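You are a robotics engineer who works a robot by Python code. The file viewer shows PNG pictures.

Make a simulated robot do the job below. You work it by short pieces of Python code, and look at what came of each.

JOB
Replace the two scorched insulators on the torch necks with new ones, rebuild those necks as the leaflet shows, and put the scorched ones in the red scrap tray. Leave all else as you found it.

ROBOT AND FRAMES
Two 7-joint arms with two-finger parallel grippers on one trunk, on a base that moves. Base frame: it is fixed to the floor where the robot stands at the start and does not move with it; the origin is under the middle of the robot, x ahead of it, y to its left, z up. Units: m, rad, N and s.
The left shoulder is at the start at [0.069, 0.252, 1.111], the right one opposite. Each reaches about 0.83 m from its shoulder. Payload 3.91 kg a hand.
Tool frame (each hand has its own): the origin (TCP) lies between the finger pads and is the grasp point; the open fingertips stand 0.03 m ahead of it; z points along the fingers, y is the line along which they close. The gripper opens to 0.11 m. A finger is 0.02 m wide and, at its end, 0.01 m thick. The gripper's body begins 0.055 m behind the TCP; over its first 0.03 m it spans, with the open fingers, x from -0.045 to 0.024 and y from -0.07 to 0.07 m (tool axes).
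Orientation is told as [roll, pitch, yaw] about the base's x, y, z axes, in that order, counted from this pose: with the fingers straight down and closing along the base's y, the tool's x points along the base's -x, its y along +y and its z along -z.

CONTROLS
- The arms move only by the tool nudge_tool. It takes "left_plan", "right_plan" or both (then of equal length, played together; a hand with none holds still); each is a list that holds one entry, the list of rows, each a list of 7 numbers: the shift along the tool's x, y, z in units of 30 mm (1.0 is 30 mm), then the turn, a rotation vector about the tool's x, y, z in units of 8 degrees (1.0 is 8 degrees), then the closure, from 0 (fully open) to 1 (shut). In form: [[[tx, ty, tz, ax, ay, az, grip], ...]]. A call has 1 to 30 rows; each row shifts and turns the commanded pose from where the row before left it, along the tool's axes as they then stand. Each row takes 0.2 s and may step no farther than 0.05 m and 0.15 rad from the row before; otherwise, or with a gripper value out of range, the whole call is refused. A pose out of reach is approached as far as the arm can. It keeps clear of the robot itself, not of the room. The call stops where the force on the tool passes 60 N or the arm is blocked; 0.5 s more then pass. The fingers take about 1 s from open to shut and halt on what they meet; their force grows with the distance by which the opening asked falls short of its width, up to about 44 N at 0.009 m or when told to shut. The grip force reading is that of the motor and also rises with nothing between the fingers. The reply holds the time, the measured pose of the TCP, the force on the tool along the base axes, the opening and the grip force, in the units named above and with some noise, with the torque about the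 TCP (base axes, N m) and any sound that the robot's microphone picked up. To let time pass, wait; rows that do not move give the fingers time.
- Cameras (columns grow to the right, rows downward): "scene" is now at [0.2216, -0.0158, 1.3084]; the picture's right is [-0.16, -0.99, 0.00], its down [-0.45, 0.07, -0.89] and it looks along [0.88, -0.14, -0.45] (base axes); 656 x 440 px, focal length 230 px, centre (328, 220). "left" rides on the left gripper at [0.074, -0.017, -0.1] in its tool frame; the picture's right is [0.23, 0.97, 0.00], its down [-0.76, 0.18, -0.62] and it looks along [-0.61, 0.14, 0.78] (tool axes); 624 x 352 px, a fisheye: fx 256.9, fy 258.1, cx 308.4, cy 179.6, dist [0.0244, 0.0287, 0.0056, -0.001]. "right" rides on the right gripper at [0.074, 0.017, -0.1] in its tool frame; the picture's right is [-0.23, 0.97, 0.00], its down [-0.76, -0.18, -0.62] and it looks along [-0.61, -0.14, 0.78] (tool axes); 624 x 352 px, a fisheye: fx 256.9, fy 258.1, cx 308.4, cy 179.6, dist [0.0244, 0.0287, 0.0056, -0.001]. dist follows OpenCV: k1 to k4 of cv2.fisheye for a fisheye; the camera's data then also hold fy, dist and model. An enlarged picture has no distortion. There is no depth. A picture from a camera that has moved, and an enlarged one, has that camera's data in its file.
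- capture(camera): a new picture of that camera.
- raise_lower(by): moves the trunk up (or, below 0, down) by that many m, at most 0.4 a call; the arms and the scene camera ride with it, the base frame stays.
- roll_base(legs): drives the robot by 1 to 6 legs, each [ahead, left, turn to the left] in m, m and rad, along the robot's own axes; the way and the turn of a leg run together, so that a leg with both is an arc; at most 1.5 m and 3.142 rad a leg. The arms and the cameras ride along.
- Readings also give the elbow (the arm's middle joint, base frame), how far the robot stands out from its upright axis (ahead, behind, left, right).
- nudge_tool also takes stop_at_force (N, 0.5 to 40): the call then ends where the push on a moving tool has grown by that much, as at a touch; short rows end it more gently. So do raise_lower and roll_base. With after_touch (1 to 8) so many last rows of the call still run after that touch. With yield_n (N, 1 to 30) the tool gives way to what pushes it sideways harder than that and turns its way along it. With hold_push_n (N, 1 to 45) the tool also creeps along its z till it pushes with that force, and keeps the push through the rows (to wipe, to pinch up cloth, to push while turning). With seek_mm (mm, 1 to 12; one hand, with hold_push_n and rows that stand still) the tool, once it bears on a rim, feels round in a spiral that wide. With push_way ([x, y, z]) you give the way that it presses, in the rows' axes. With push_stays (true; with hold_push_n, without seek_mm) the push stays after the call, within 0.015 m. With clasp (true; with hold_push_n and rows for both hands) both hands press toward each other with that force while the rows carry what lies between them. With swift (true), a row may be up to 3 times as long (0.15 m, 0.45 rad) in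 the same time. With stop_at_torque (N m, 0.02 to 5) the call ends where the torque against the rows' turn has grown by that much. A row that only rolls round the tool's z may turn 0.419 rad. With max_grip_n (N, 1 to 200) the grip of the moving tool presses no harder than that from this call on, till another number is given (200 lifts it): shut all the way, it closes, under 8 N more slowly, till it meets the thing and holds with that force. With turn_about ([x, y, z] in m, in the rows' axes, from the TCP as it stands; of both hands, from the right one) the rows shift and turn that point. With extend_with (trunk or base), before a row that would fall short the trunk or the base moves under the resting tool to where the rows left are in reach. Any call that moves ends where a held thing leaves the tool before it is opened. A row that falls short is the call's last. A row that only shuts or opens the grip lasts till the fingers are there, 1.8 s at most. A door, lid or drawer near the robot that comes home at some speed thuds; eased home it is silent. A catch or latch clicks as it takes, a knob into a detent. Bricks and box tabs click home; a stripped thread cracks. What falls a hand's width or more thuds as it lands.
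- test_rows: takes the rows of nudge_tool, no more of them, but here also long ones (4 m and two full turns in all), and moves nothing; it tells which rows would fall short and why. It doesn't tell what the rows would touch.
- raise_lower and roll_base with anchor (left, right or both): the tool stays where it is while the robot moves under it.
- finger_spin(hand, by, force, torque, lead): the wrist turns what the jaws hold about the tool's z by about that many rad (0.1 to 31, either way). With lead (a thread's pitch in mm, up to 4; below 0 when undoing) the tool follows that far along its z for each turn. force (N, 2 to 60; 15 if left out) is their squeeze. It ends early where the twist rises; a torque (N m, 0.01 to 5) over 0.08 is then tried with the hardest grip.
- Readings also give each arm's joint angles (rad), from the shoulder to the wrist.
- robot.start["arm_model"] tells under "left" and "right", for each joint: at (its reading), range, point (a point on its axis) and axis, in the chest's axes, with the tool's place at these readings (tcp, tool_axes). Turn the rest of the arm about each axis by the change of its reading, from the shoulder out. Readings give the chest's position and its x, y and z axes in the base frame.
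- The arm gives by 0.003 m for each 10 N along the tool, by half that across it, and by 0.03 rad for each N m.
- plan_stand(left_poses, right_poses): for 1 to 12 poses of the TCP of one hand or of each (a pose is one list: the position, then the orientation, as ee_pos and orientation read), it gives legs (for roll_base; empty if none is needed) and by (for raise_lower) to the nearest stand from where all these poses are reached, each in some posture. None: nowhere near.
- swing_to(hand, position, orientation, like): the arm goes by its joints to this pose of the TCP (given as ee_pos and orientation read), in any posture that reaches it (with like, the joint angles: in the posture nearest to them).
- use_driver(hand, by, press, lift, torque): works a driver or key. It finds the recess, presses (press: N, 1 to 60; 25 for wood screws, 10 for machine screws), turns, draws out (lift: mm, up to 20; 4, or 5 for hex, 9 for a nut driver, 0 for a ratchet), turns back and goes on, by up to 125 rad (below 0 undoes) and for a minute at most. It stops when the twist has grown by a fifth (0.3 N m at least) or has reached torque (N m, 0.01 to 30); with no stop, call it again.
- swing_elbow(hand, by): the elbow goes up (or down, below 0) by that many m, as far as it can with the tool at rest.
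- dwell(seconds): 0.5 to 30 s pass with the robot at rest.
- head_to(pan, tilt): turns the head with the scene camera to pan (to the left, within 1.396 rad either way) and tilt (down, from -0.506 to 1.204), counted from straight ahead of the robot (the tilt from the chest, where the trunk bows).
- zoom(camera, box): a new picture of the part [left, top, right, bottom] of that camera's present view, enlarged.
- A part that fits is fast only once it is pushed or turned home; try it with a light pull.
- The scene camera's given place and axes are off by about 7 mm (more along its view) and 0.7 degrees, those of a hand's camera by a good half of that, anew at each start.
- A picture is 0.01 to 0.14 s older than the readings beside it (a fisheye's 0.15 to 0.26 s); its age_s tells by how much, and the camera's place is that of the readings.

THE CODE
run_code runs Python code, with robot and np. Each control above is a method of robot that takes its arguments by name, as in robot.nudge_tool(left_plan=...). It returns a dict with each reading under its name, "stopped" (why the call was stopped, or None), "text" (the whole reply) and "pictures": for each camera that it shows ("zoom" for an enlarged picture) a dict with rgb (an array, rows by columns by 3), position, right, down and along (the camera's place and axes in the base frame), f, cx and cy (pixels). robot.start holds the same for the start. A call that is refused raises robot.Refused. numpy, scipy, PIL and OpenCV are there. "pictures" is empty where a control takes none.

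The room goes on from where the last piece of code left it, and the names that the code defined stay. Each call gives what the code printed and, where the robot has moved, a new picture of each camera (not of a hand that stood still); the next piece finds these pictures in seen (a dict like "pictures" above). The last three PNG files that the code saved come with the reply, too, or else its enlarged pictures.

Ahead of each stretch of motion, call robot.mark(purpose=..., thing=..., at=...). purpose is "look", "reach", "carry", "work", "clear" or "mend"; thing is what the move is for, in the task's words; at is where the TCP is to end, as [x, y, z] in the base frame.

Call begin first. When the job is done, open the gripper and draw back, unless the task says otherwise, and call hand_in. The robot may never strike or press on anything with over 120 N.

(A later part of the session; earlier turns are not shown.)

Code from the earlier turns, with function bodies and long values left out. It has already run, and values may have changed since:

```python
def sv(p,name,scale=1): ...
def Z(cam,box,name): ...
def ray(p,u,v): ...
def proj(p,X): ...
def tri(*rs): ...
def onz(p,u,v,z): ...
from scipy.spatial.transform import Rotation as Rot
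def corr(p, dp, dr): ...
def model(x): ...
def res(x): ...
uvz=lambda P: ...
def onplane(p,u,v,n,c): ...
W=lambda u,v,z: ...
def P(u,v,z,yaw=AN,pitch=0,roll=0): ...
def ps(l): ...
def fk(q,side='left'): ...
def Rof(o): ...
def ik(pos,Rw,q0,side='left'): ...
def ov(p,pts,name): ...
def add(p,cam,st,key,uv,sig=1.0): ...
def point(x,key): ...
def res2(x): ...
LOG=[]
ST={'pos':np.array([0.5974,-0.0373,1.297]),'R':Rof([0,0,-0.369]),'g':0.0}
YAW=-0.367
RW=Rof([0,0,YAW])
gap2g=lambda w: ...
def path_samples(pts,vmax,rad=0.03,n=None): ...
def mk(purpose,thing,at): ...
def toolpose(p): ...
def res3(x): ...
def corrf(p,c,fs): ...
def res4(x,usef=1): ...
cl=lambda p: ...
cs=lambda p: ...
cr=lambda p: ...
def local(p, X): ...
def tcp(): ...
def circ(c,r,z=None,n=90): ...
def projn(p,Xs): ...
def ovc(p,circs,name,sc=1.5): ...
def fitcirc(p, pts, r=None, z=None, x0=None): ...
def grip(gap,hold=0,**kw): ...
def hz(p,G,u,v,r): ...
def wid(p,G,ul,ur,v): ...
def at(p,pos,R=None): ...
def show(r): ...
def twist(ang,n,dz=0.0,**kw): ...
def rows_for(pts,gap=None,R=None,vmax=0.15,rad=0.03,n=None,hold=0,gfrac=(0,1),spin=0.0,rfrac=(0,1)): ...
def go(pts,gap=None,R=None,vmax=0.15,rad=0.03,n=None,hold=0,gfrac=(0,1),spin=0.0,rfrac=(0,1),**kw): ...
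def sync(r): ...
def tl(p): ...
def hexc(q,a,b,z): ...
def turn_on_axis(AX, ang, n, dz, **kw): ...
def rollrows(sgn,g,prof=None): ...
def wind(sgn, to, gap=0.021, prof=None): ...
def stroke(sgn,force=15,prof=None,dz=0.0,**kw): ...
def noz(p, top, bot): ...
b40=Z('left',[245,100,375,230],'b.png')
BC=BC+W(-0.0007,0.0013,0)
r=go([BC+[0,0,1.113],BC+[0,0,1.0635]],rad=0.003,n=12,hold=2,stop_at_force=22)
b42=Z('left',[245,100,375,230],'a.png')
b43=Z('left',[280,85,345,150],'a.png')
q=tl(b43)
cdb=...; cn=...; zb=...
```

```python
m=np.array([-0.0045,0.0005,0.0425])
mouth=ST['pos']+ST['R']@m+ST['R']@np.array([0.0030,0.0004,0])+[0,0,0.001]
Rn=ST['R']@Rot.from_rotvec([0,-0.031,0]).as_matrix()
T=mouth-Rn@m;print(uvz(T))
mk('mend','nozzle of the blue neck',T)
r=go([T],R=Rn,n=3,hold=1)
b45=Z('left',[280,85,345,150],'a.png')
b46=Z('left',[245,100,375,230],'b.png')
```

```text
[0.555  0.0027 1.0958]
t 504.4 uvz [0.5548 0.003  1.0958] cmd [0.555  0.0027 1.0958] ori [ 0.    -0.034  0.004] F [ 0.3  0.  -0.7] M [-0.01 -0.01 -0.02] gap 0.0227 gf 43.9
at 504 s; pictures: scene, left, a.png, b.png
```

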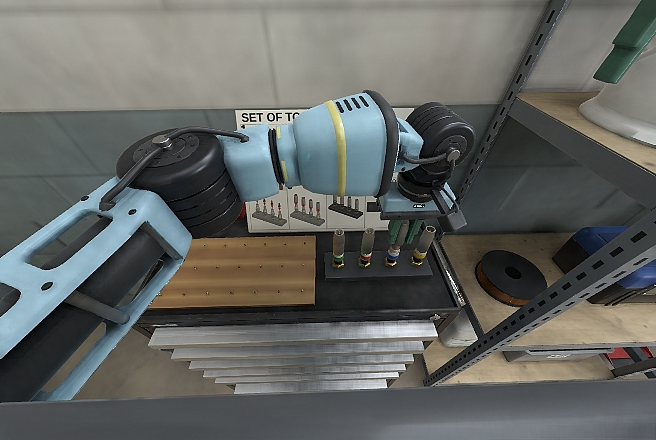

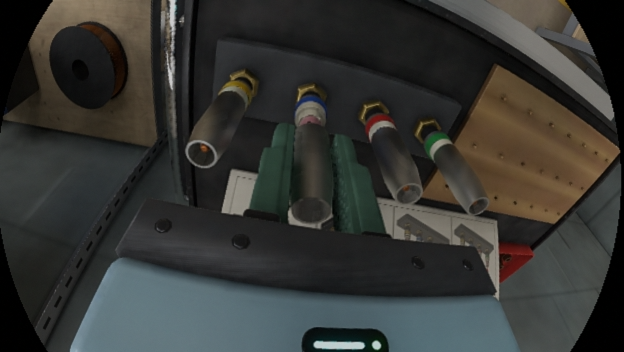

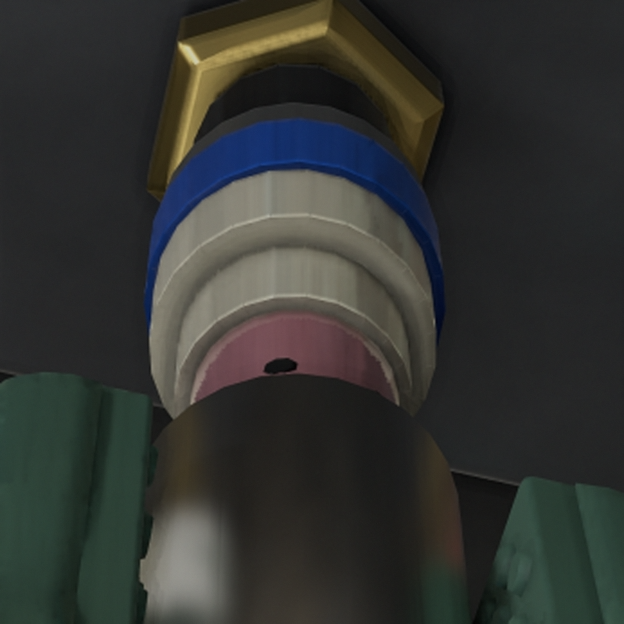

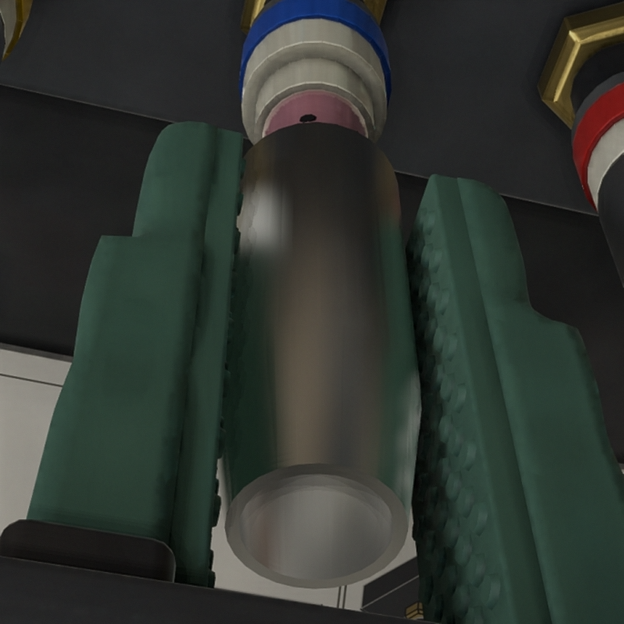

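```python
Rm=Rof([0.0,-0.033,YAW+0.004]);q=at(b45,np.zeros(3),Rm);zb=(Rm@m)[2]
cn=fitcirc(q,[(300,374),(200,402),(400,407),(160,435),(440,452),(458,500)],z=zb,x0=[0,0,0])
cst=fitcirc(q,[(297,295),(173,405),(412,402),(212,326),(378,325)],z=zb-0.0193,x0=[0,0,0])
cf=fitcirc(q,[(296,214),(149,345),(437,345),(190,256),(398,256)],z=zb-0.0274,x0=[0,0,0])
print([uvz(c[0]) for c in (cn,cst,cf)],[c[1].round(4) for c in (cn,cst,cf)])
d=(cst[0]+cf[0])/2-cn[0];d[2]=0;print(uvz(d))
assert np.linalg.norm(d)<0.002
BC=(ST['pos']+0.7*d)*[1,1,0]
mk('work','nozzle of the blue neck',BC+[0,0,1.0687])
r=go([BC+[0,0,1.094],BC+[0,0,1.080]],rad=0.001,n=6,stop_at_force=7)
if r['stopped']: ST['pos']=BC+[0,0,r['left_ee_pos'][2]]
b47=Z('left',[280,85,345,150],'a.png')
b48=Z('left',[245,100,375,230],'b.png')
```

```text
[array([ 0.0058,  0.0005, -0.0423]), array([ 0.007 ,  0.0008, -0.0616]), array([ 0.0066,  0.0007, -0.0697])] [np.float64(0.0117), np.float64(0.0093), np.float64(0.0116)]
[0.001  0.0002 0.    ]
t 505.9 uvz [0.5547 0.0028 1.0785] cmd [0.5557 0.0029 1.08  ] ori [ 0.    -0.032  0.004] F [-0.  -1.1  0.3] M [0.02 0.04 0.02] gap 0.0227 gf 43.7
at 506 s; pictures: scene, left, a.png, b.png
```

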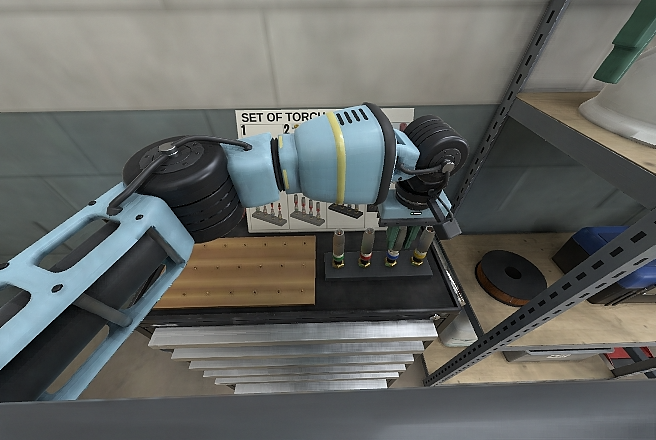

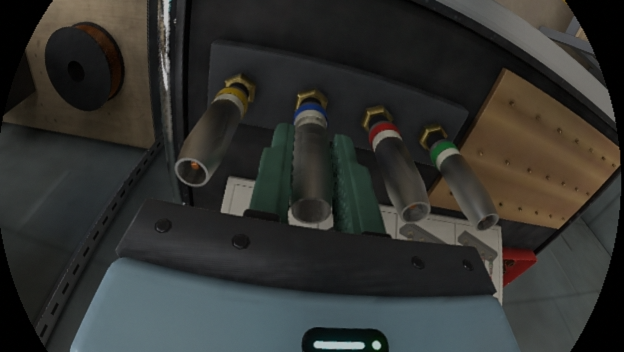

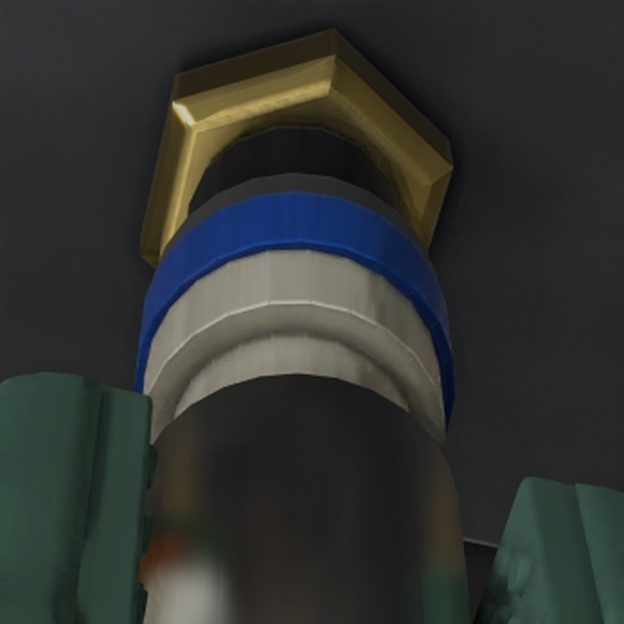

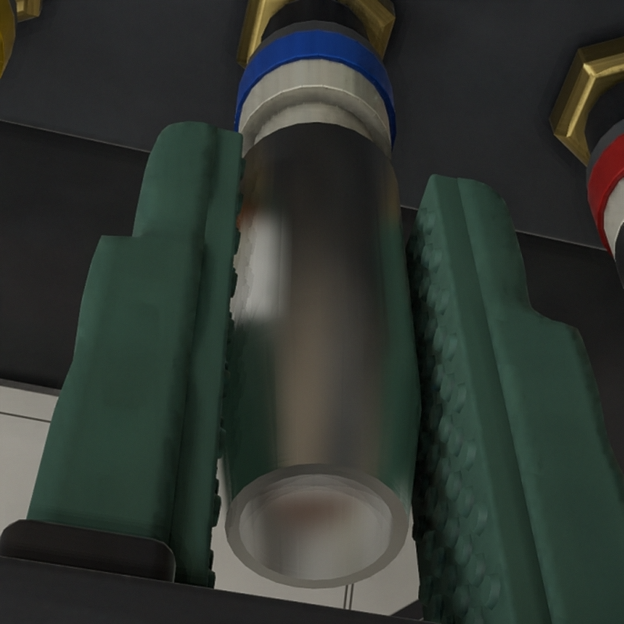

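```python
r=go([BC+[0,0,1.0645]],n=8,hold=2)
b49=Z('left',[280,85,345,150],'a.png')
w=Z('scene',[370,215,430,275],'b.png')
```

```text
t 508.0 uvz [0.5545 0.003  1.0746] cmd [0.5557 0.0029 1.0645] ori [-0.008 -0.041  0.004] F [ 0.3 -0.8 25.8] M [ 0.04 -0.23 -0.02] gap 0.0227 gf 44.2
at 508 s; pictures: scene, left, a.png, b.png
```

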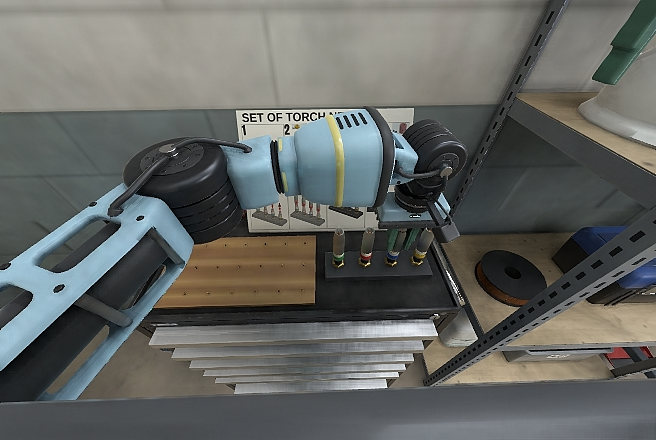

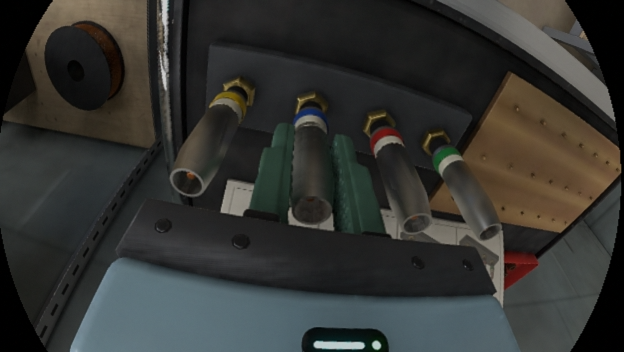

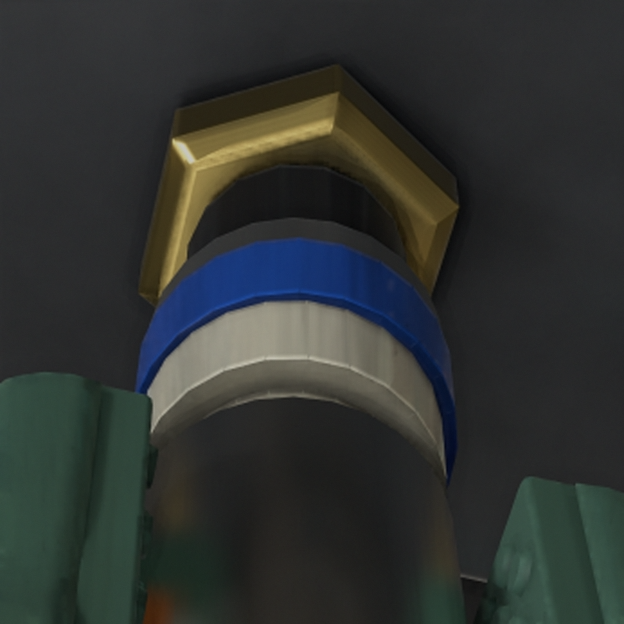

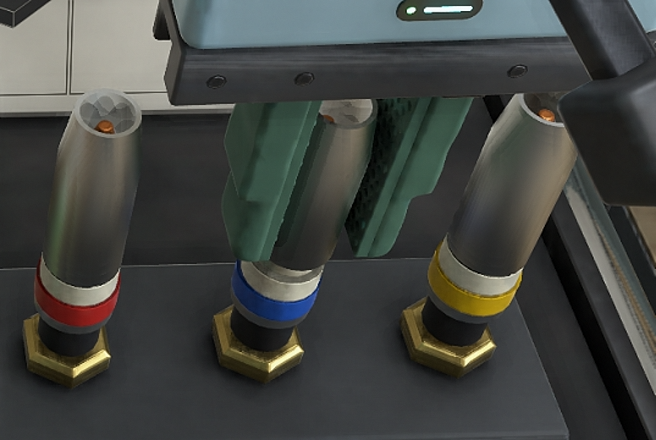

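```python
b50=Z('left',[245,100,375,230],'a.png')
b51=Z('left',[288,105,338,145],'b.png')
b52=Z('scene',[380,235,410,268],'c.png')
```

```text
at 508 s; pictures: a.png, b.png, c.png
```

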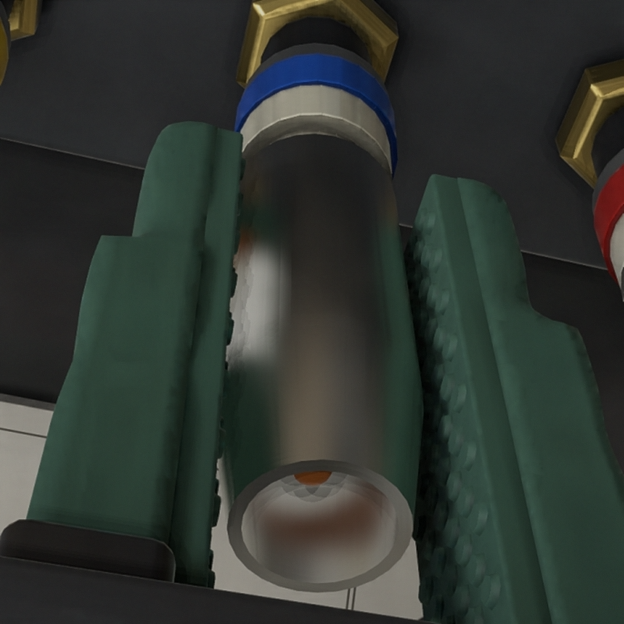

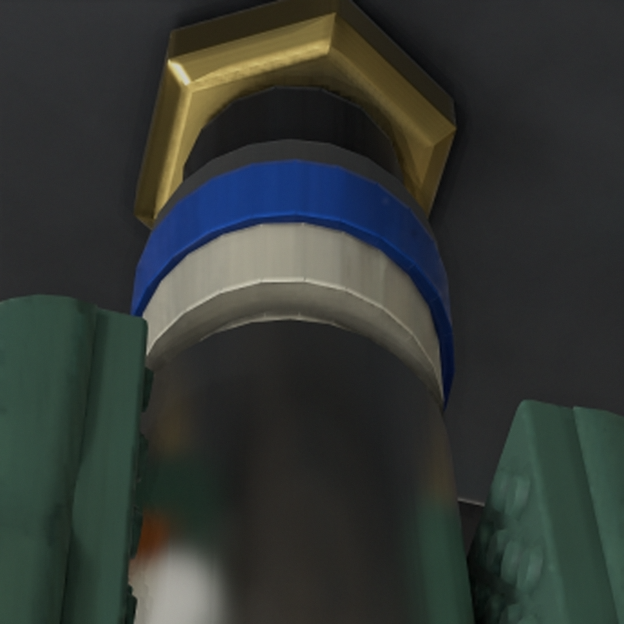

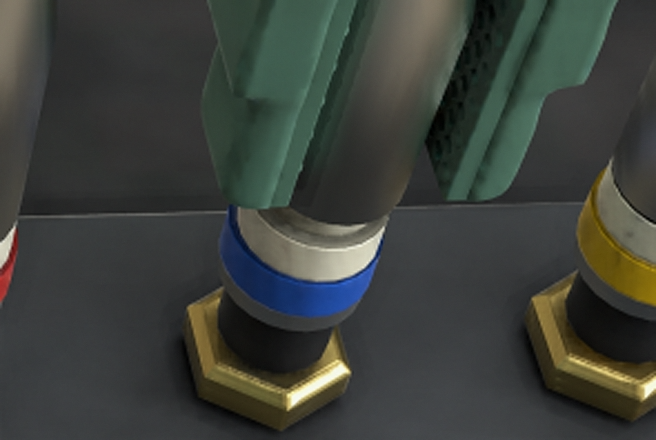

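```python
nn,_=noz(b50,[(228,525),(413,525),(321,460),(321,591)],[(314,134),(258,152),(374,158)]);print('as if parallel',nn,_)
Rm=Rof([-0.008,-0.041,YAW+0.004]);q=at(b51,np.zeros(3),Rm)
m=np.array([nn[0],nn[1],nn[2]+0.063]);zb=(Rm@m)[2]
cn=fitcirc(q,[(296,319),(200,343),(400,356),(160,366),(440,412)],z=zb,x0=[0,0,0])
cf=fitcirc(q,[(300,281),(200,308),(400,322),(148,352),(438,380)],z=zb-0.0081,x0=[0,0,0])
print([uvz(c[0]) for c in (cn,cf)],[c[1].round(4) for c in (cn,cf)])
p0=ST['pos'].copy();p0[2]=1.0765
mouth=p0+ST['R']@m+W(0.0005,0,0)
Rn=ST['R']@Rot.from_rotvec([0,0.031,0]).as_matrix()
T=mouth-Rn@m;print(uvz(T))
mk('mend','nozzle of the blue neck',T)
r=go([p0],n=2)
r=go([T],R=Rn,n=2,hold=1)
b53=Z('left',[288,105,338,145],'a.png')
b54=Z('left',[245,100,375,230],'b.png')
```

```text
as if parallel [-0.0058  0.0006 -0.021 ] 0.0002166329443455562
[array([ 0.0075,  0.0002, -0.0417]), array([ 0.009 ,  0.0006, -0.0498])] [np.float64(0.0117), np.float64(0.0117)]
[0.5575 0.0029 1.0767]
t 508.8 uvz [0.5542 0.0042 1.0748] cmd [0.5557 0.0029 1.0765] ori [ 0.002 -0.032  0.004] F [-0.3  0.2 -4.9] M [-0.02  0.02  0.  ] gap 0.0227 gf 43.9
t 509.5 uvz [0.5549 0.0039 1.0754] cmd [0.5575 0.0029 1.0767] ori [ 0.004 -0.009 -0.004] F [-1.5  0.9 -3.3] M [ 0.03  0.02 -0.06] gap 0.0227 gf 44.0
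at 510 s; pictures: scene, a.png, b.png
```

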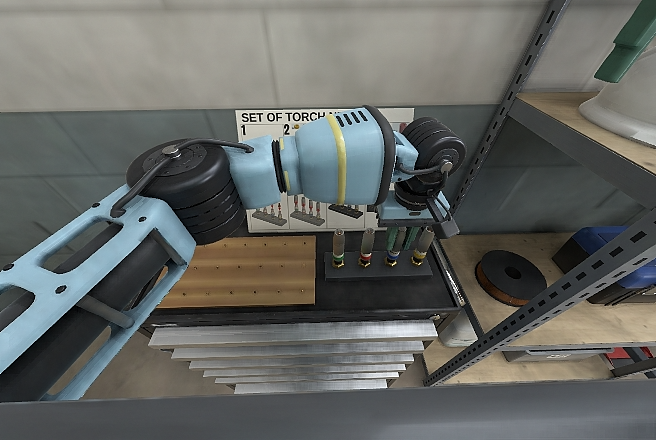

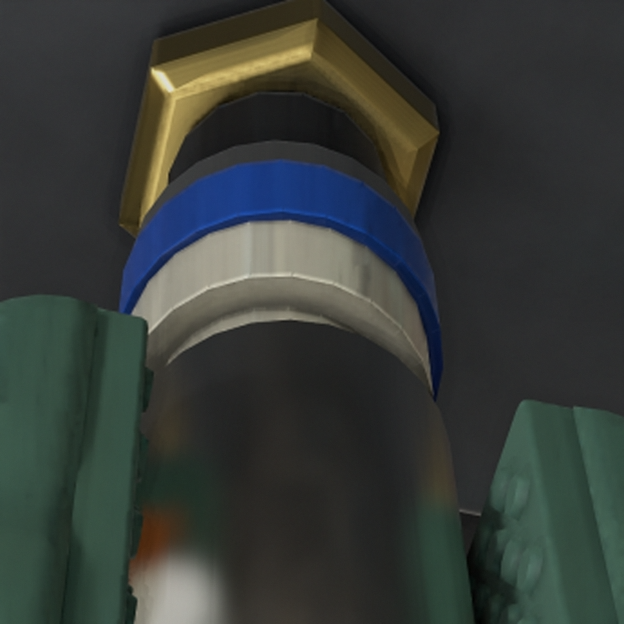

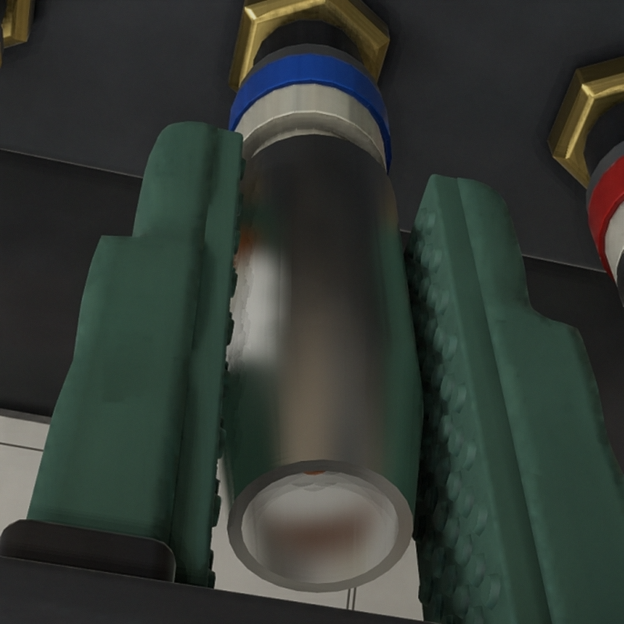

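```python
Rm=Rof([0.004,-0.009,YAW-0.004]);q=at(b53,np.zeros(3),Rm);zb=(Rm@m)[2]
cn=fitcirc(q,[(296,320),(200,344),(400,357),(160,368),(440,412)],z=zb,x0=[0,0,0])
for dz in (0.008,0.0088):
    cf=fitcirc(q,[(283,276),(200,296),(380,309),(148,335),(428,385)],z=zb-dz,x0=[0,0,0])
    cb=fitcirc(q,[(283,220),(200,238),(380,254),(133,312),(430,340)],z=zb-dz-0.0095,x0=[0,0,0])
    print([uvz(c[0]) for c in (cn,cf,cb)],[c[1].round(4) for c in (cn,cf,cb)])
ovc(q,[circ(cn[0],cn[1]),circ(cf[0],cf[1]),circ(cb[0],cb[1])],'a.png')
```

```text
[array([ 0.0066,  0.0007, -0.0419]), array([ 0.007 ,  0.0002, -0.0499]), array([ 0.0075,  0.0005, -0.0594])] [np.float64(0.0119), np.float64(0.0115), np.float64(0.0119)]
[array([ 0.0066,  0.0007, -0.0419]), array([ 0.0075,  0.0003, -0.0507]), array([ 0.0079,  0.0006, -0.0602])] [np.float64(0.0119), np.float64(0.0116), np.float64(0.0119)]
at 510 s; pictures: a.png
```

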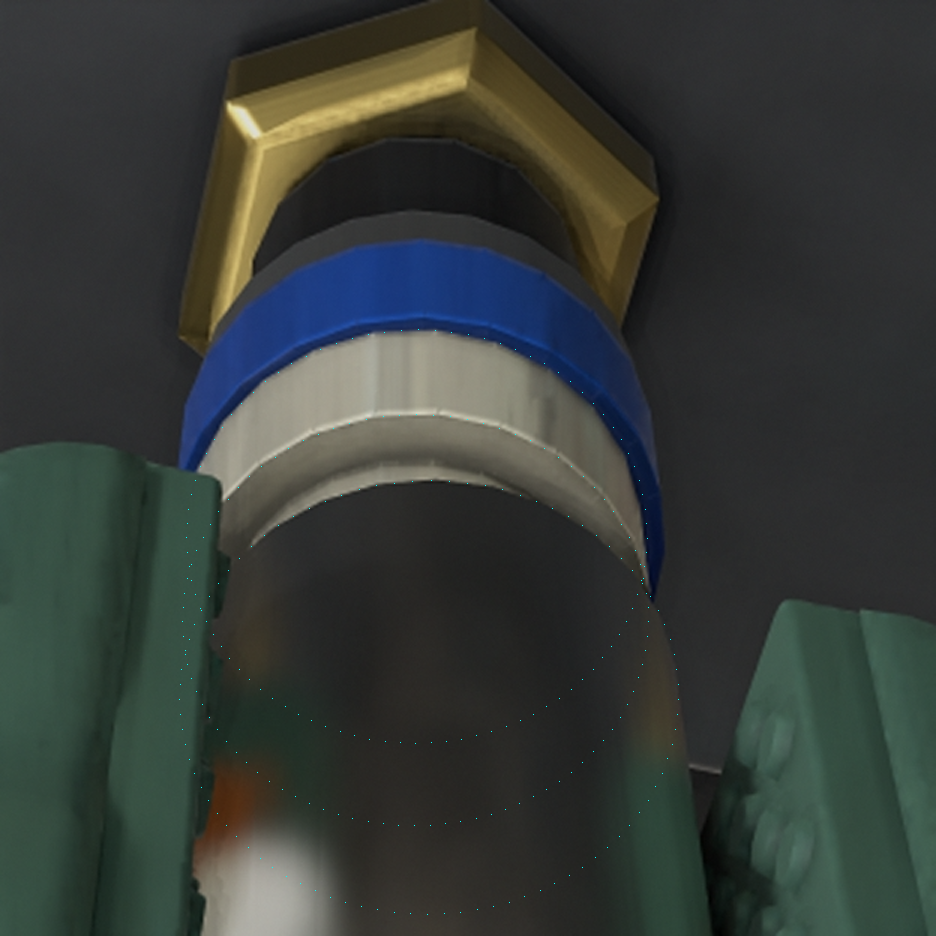

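```python
mk('work','nozzle of the blue neck',ST['pos']*[1,1,0]+[0,0,1.0677])
r=go([ST['pos']+W(0.0003,-0.0006,-0.0008)],n=2)
r=robot.nudge_tool(left_plan=[[[0,0,0,0,0,0,1.0]]*4],hold_push_n=13,seek_mm=2);LOG.append(r);show(r)
b55=Z('left',[288,105,338,145],'a.png')
b56=Z('left',[245,100,375,230],'b.png')
w=Z('scene',[370,215,430,275],'c.png')
```

```text
t 510.2 uvz [0.5549 0.0039 1.0754] cmd [0.5578 0.0023 1.0759] ori [ 0.004 -0.009 -0.004] F [-2.9  2.4  1. ] M [0.05 0.04 0.  ] gap 0.0227 gf 44.0
t 527.1 uvz [0.5546 0.0036 1.0709] cmd [0.5578 0.0023 1.0759] ori [-0.002 -0.011  0.004] F [2.1 6.8 7.9] M [ 0.17 -0.11  0.07] gap 0.0227 gf 44.1
    ['the left tool went since the first touch: [0.0002, 0.0, -0.0047]']
at 527 s; pictures: scene, left, a.png, b.png, c.png
```

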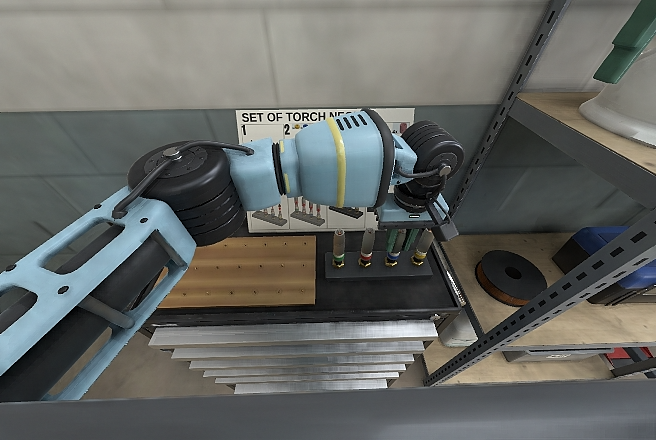

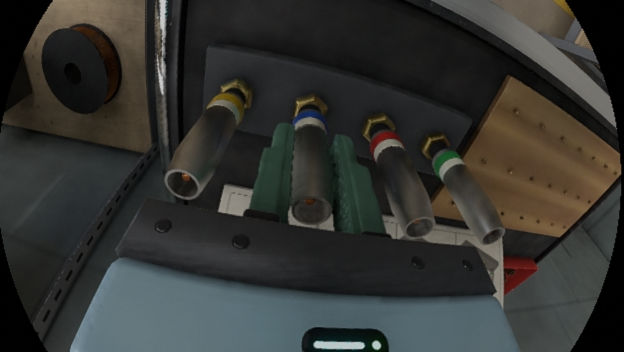

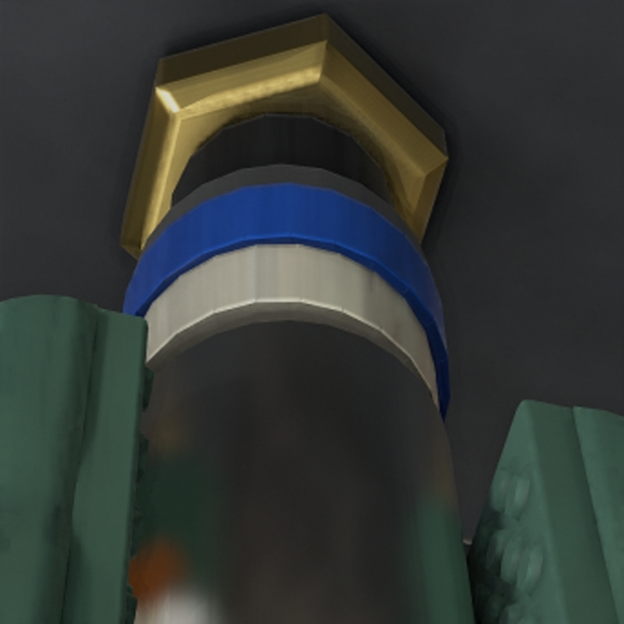

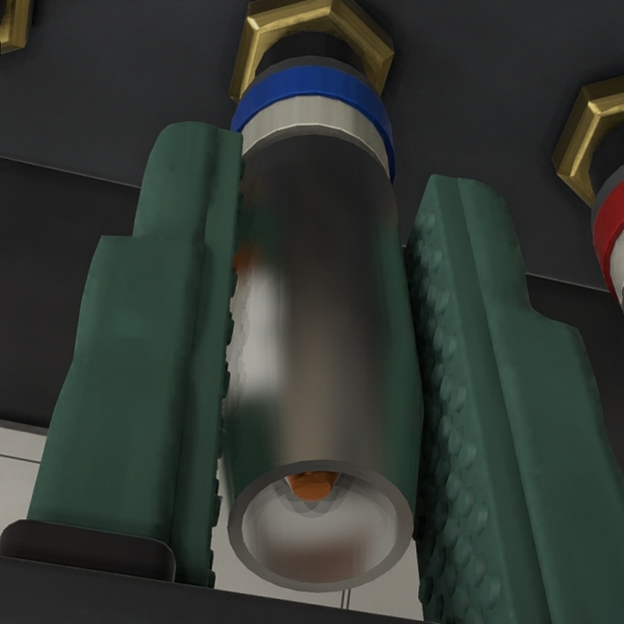

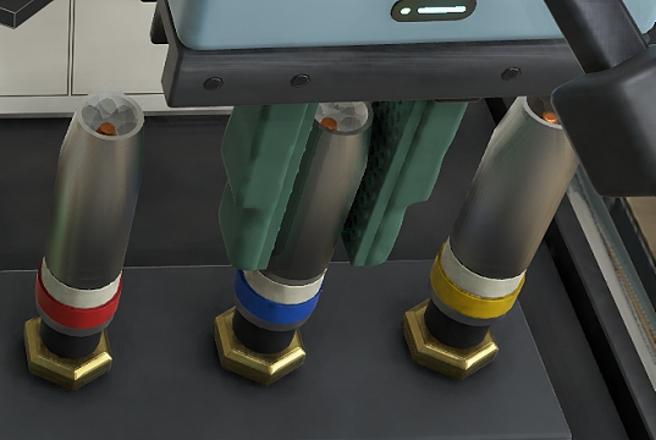

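```python
def rel(dW,n=1,hold=2):
    d=ST['R'].T@dW/0.03/n
    r=robot.nudge_tool(left_plan=[[[float(d[0]),float(d[1]),float(d[2]),0,0,0,ST['g']]]*n+[[0,0,0,0,0,0,ST['g']]]*hold]);LOG.append(r);ST['pos']=ST['pos']+dW;show(r);return r
r=rel(W(0.0004,0.0013,-0.003),n=3)
b57=Z('left',[288,105,338,145],'a.png')
```

```text
t 528.2 uvz [0.5556 0.0024 1.0683] cmd [0.5582 0.0036 1.0729] ori [ 0.001 -0.014  0.016] F [5.2 6.2 9.2] M [ 0.12 -0.18  0.01] gap 0.0227 gf 43.9
at 528 s; pictures: scene, a.png
```

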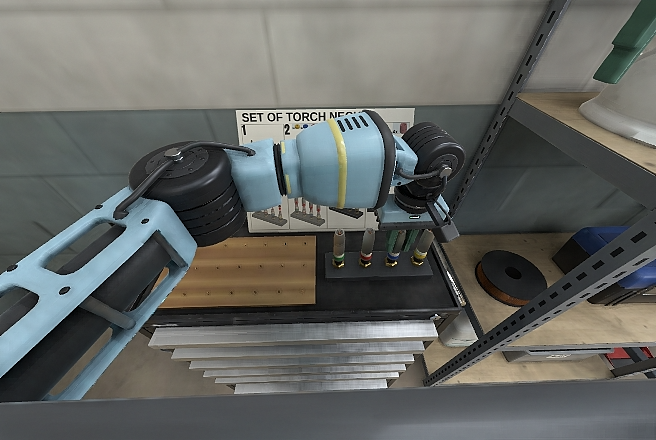

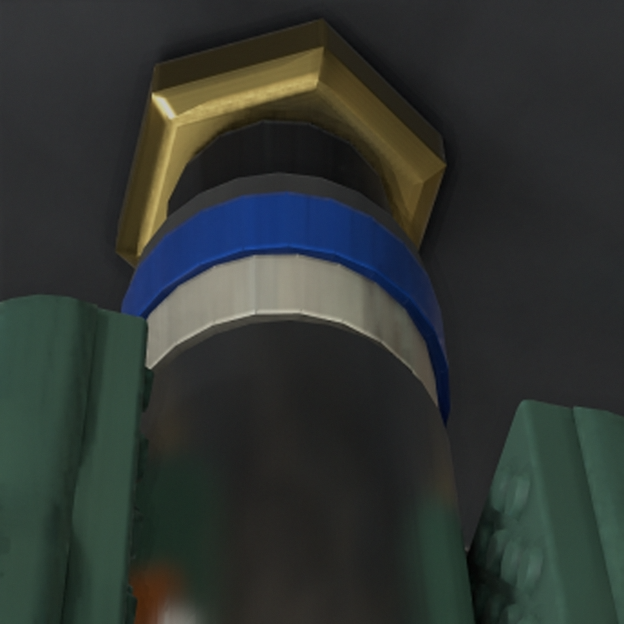

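```python
r=rel(W(0.0012,0.0014,-0.002),n=3)
b58=Z('left',[288,105,338,145],'a.png')
```

```text
t 529.3 uvz [0.5541 0.0036 1.0677] cmd [0.5594 0.005  1.0709] ori [-0.003 -0.009  0.014] F [ 1.5  1.7 10.3] M [ 0.04 -0.09  0.01] gap 0.0227 gf 43.9
    ['heard: snap']
at 529 s; pictures: scene, a.png
```

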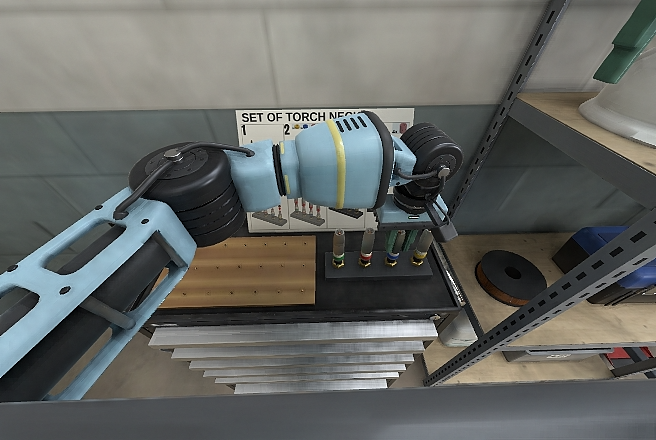

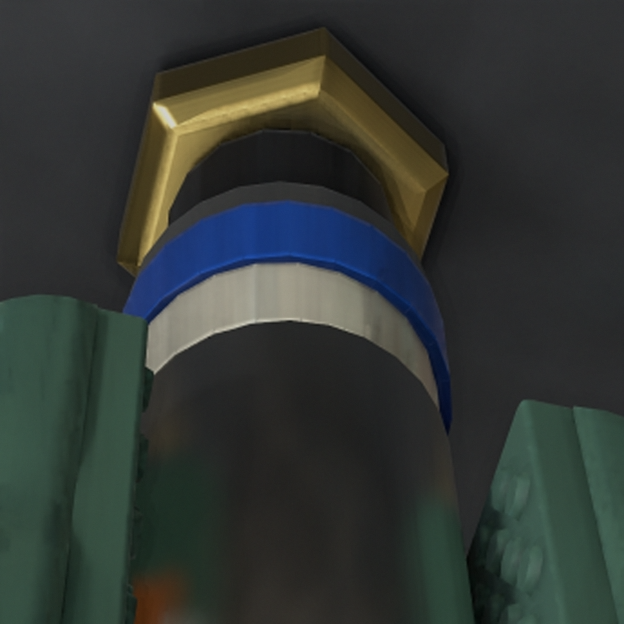

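```python
mk('clear','nozzle of the blue neck',W(0.556,0.004,1.15))
r=rel(W(0.0003,0.0003,0.0035),n=1,hold=0)
r=grip(0.036)
sync(r)
r=go([ST['pos']*[1,1,0]+[0,0,1.15]],R=RW,vmax=0.12,hold=1)
f1=Z('scene',[322,218,442,278],'a.png')
f2=Z('left',[200,55,480,200],'b.png')
f3=Z('right',[370,15,520,80],'c.png')
```

```text
t 529.8 uvz [0.5543 0.0036 1.0677] cmd [0.5597 0.0053 1.0744] ori [-0.001 -0.006  0.014] F [-0.4  0.   2.2] M [ 0.03 -0.08  0.04] gap 0.0227 gf 43.6
t 530.3 uvz [0.5554 0.0039 1.0652] cmd [0.5597 0.0053 1.0744] ori [-0.003 -0.008  0.014] F [-0.5  0.2 -0.3] M [-0.01  0.04  0.  ] gap 0.0356 gf 0.0
t 531.9 uvz [0.5525 0.0042 1.1481] cmd [0.5554 0.0039 1.15  ] ori [ 0.004  0.002 -0.004] F [0.4 0.3 0.3] M [-0.01  0.01 -0.02] gap 0.0356 gf 0.1
at 532 s; pictures: scene, left, a.png, b.png, c.png
```

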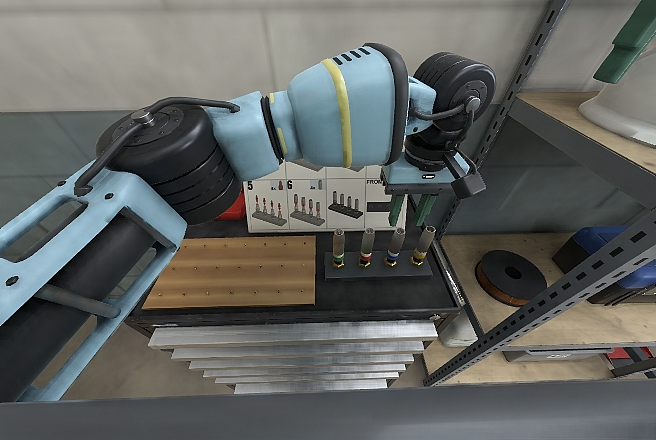

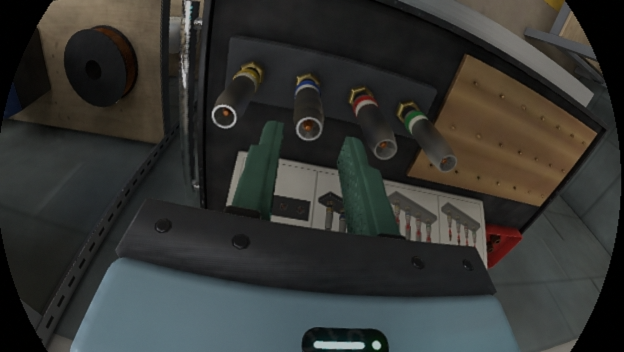

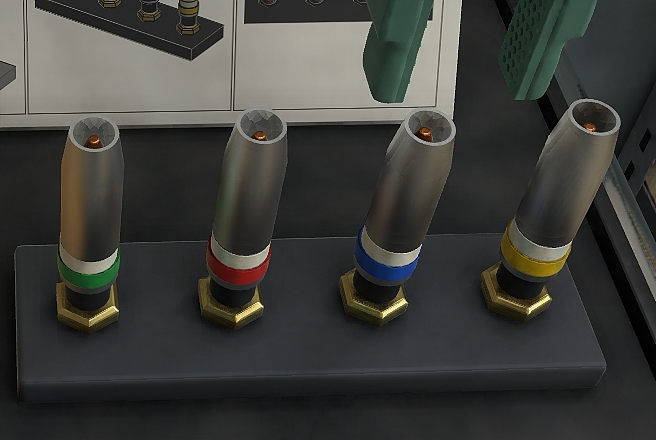

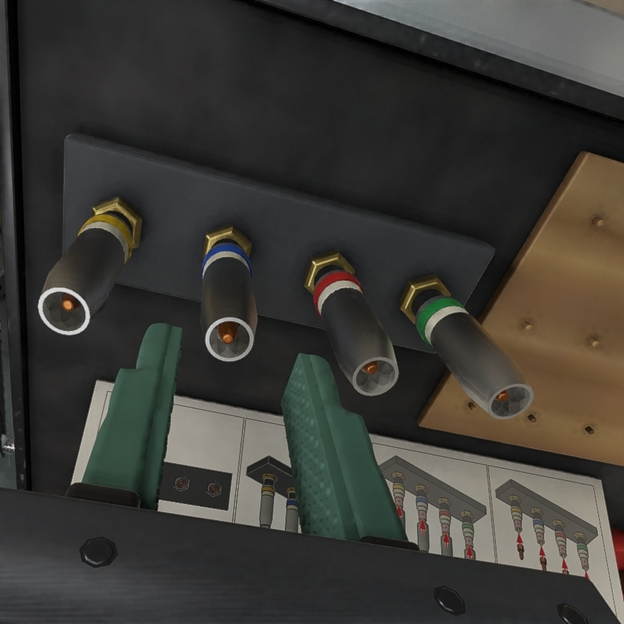

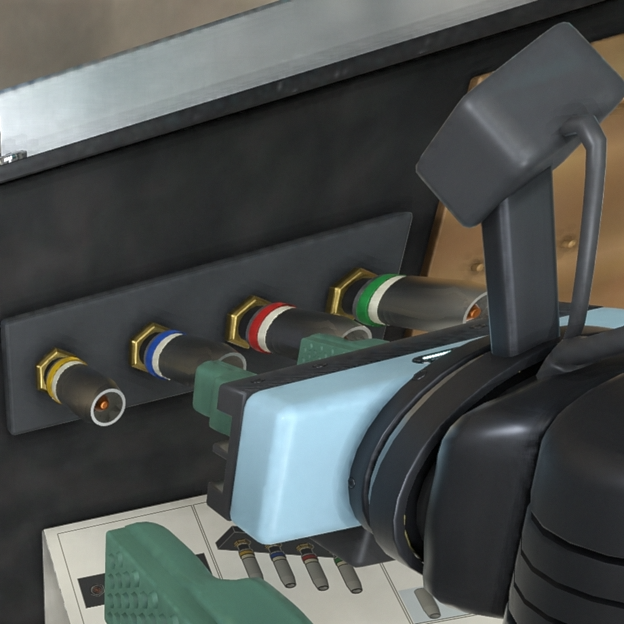

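```python
g1=Z('left',[280,65,340,145],'a.png')
g2=Z('scene',[355,218,442,276],'b.png')
g3=Z('left',[345,85,470,180],'c.png')
S=[(94,134),(263,127),(430,128),(595,117)];Lq=[(510,401),(376,376),(229,338),(64,310)]
Pn=[tri(ray(cs(f1),*a),ray(cl(f2),*b)) for a,b in zip(S,Lq)]
for p_,e in Pn:print(uvz(p_),e)
Pn=np.array([uvz(p_) for p_,e in Pn]);line=lambda k:Pn[1]+(Pn[3]-Pn[1])*(k-1)/2
print('green',Pn[0]-line(0),'blue',Pn[2]-line(2))
```

```text
[0.5589 0.1236 1.0899] [0.0005, 0.0005]
[0.5588 0.0632 1.0916] [0.0007, 0.0007]
[0.5563 0.0035 1.0907] [0.0004, 0.0004]
[ 0.5579 -0.0561  1.0924] [0.0005, 0.0005]
green [-0.0004  0.0007 -0.0013] blue [-0.002  -0.0001 -0.0013]
at 532 s; pictures: a.png, b.png, c.png
```

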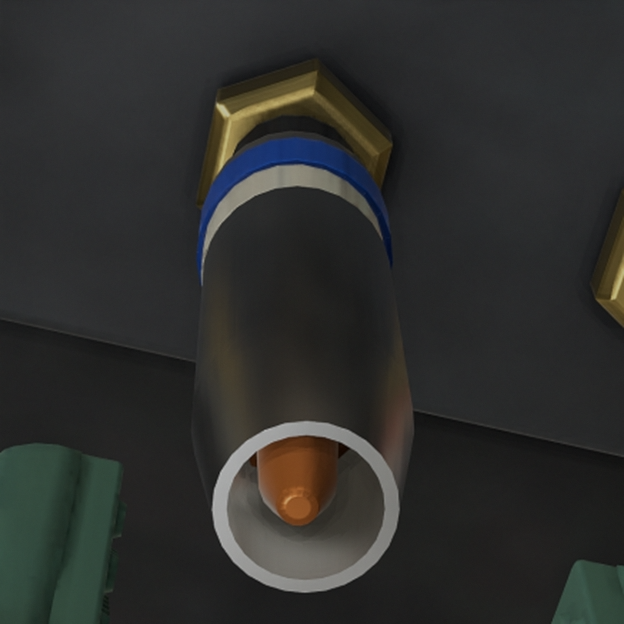

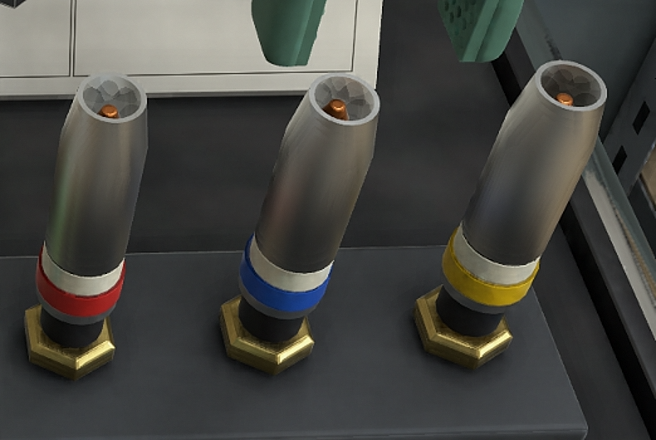

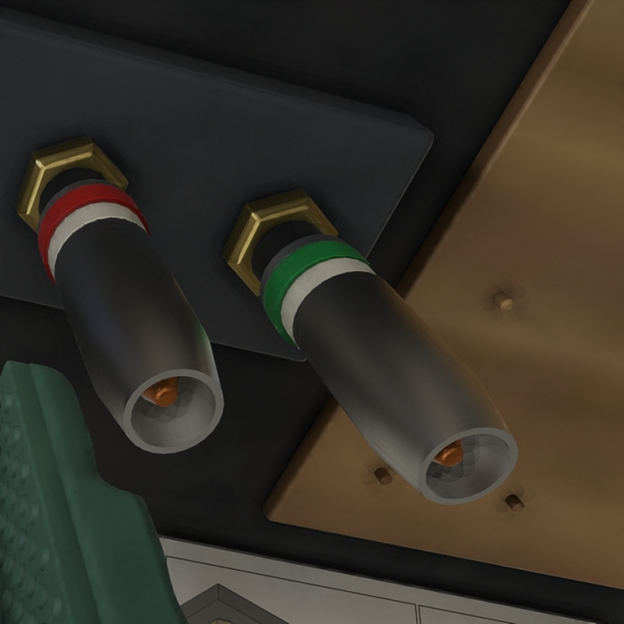

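```python
Rm=Rof([0.004,0.002,YAW-0.004]);q=at(g1,np.array(LOG[-1]['left_ee_pos']),Rm)
top=fitcirc(q,[(212,506),(400,506),(306,421),(306,592)],z=1.0885,x0=ST['pos'])
bot=fitcirc(q,[(298,186),(230,212),(365,210),(204,262),(390,262)],z=1.0255,x0=ST['pos'])
ring=fitcirc(q,[(296,161),(222,190),(372,192),(197,255),(394,255)],z=1.0162,x0=ST['pos'])
print('top',uvz(top[0]),top[1],'mouth',uvz(bot[0]),bot[1],'ring',uvz(ring[0]),ring[1],'tip',uvz(onz(q,298,503,1.0841)))
a=Z('left',[455,205,545,275],'a.png')
b=Z('scene',[120,95,480,340],'b.png')
```

```text
top [0.5588 0.0045 1.0885] 0.009238753135590945 mouth [0.5601 0.0043 1.0255] 0.01184454363192913 ring [0.561  0.0044 1.0162] 0.01279987245174466 tip [0.5606 0.0041 1.0841]
at 532 s; pictures: a.png, b.png
```

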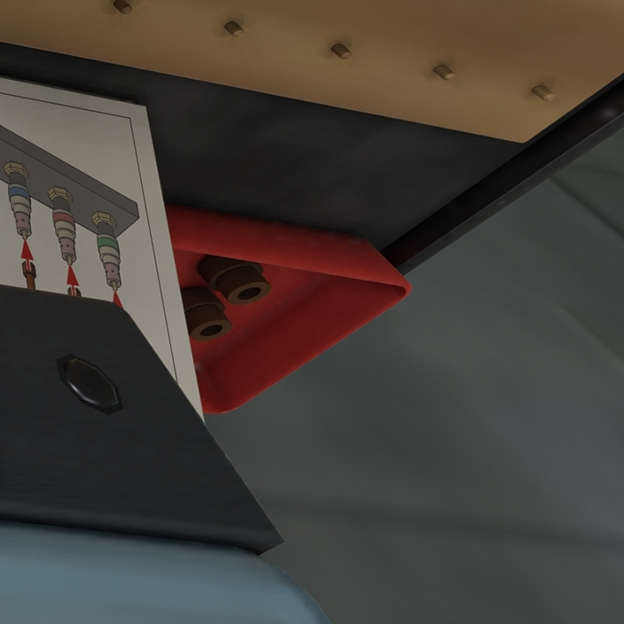

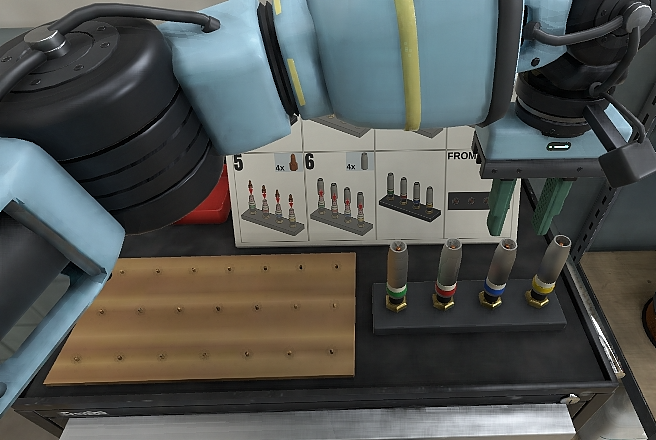

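```python
T=W(0.54,0.20,1.28)
pts=[W(0.553,0.03,1.20),T]
rows,_,_,_=rows_for(pts,gap=0.11,rad=0.04,vmax=0.2)
tr=robot.test_rows(left_plan=[rows]);print(tr['text'])
assert 'every row is in reach' in tr['text']
mk('clear','torch necks',T)
r=go(pts,gap=0.11,rad=0.04,vmax=0.2,hold=2)
a=Z('scene',[322,218,442,278],'a.png')
b=Z('scene',[130,150,330,320],'b.png')
```

```text
every row is in reach
t 534.4 uvz [0.5401 0.1991 1.2812] cmd [0.54 0.2  1.28] ori [ 0.002  0.007 -0.005] F [ 0.3 -0.3  0.1] M [0.   0.   0.02] gap 0.1081 gf 0.0
at 534 s; pictures: scene, left, a.png, b.png
```

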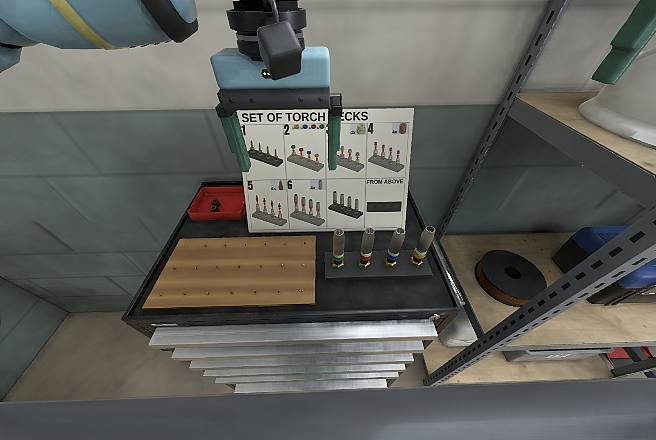

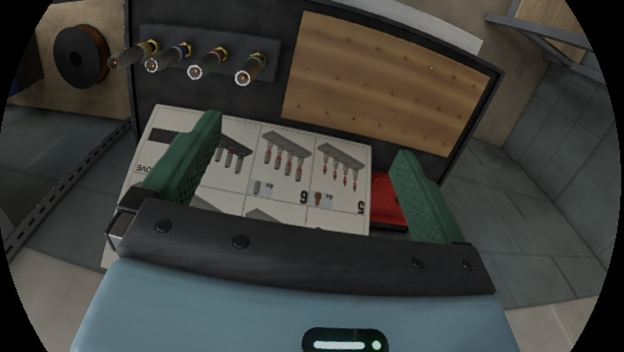

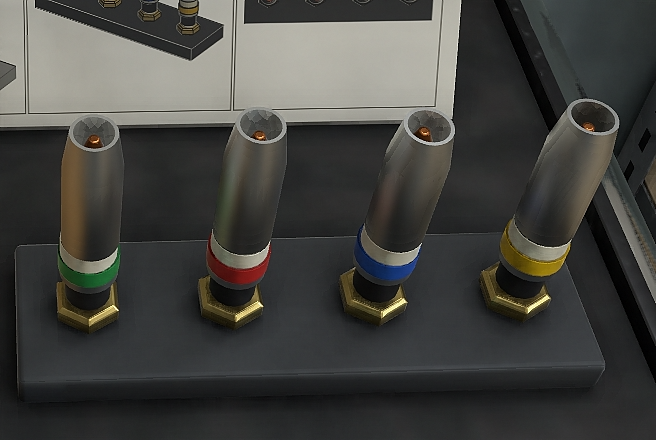

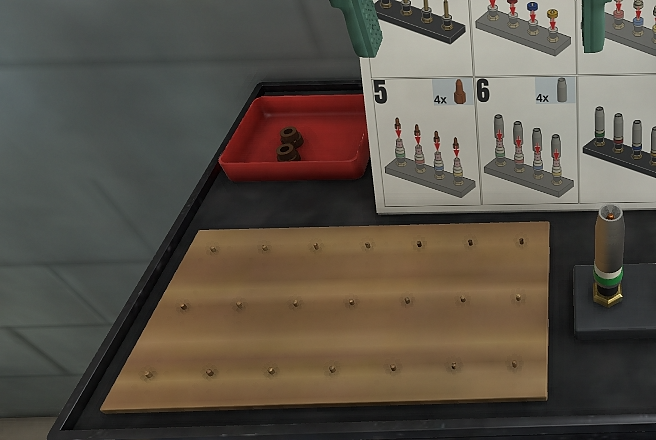

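Request:
hand_in()

```text
Handed in.
```

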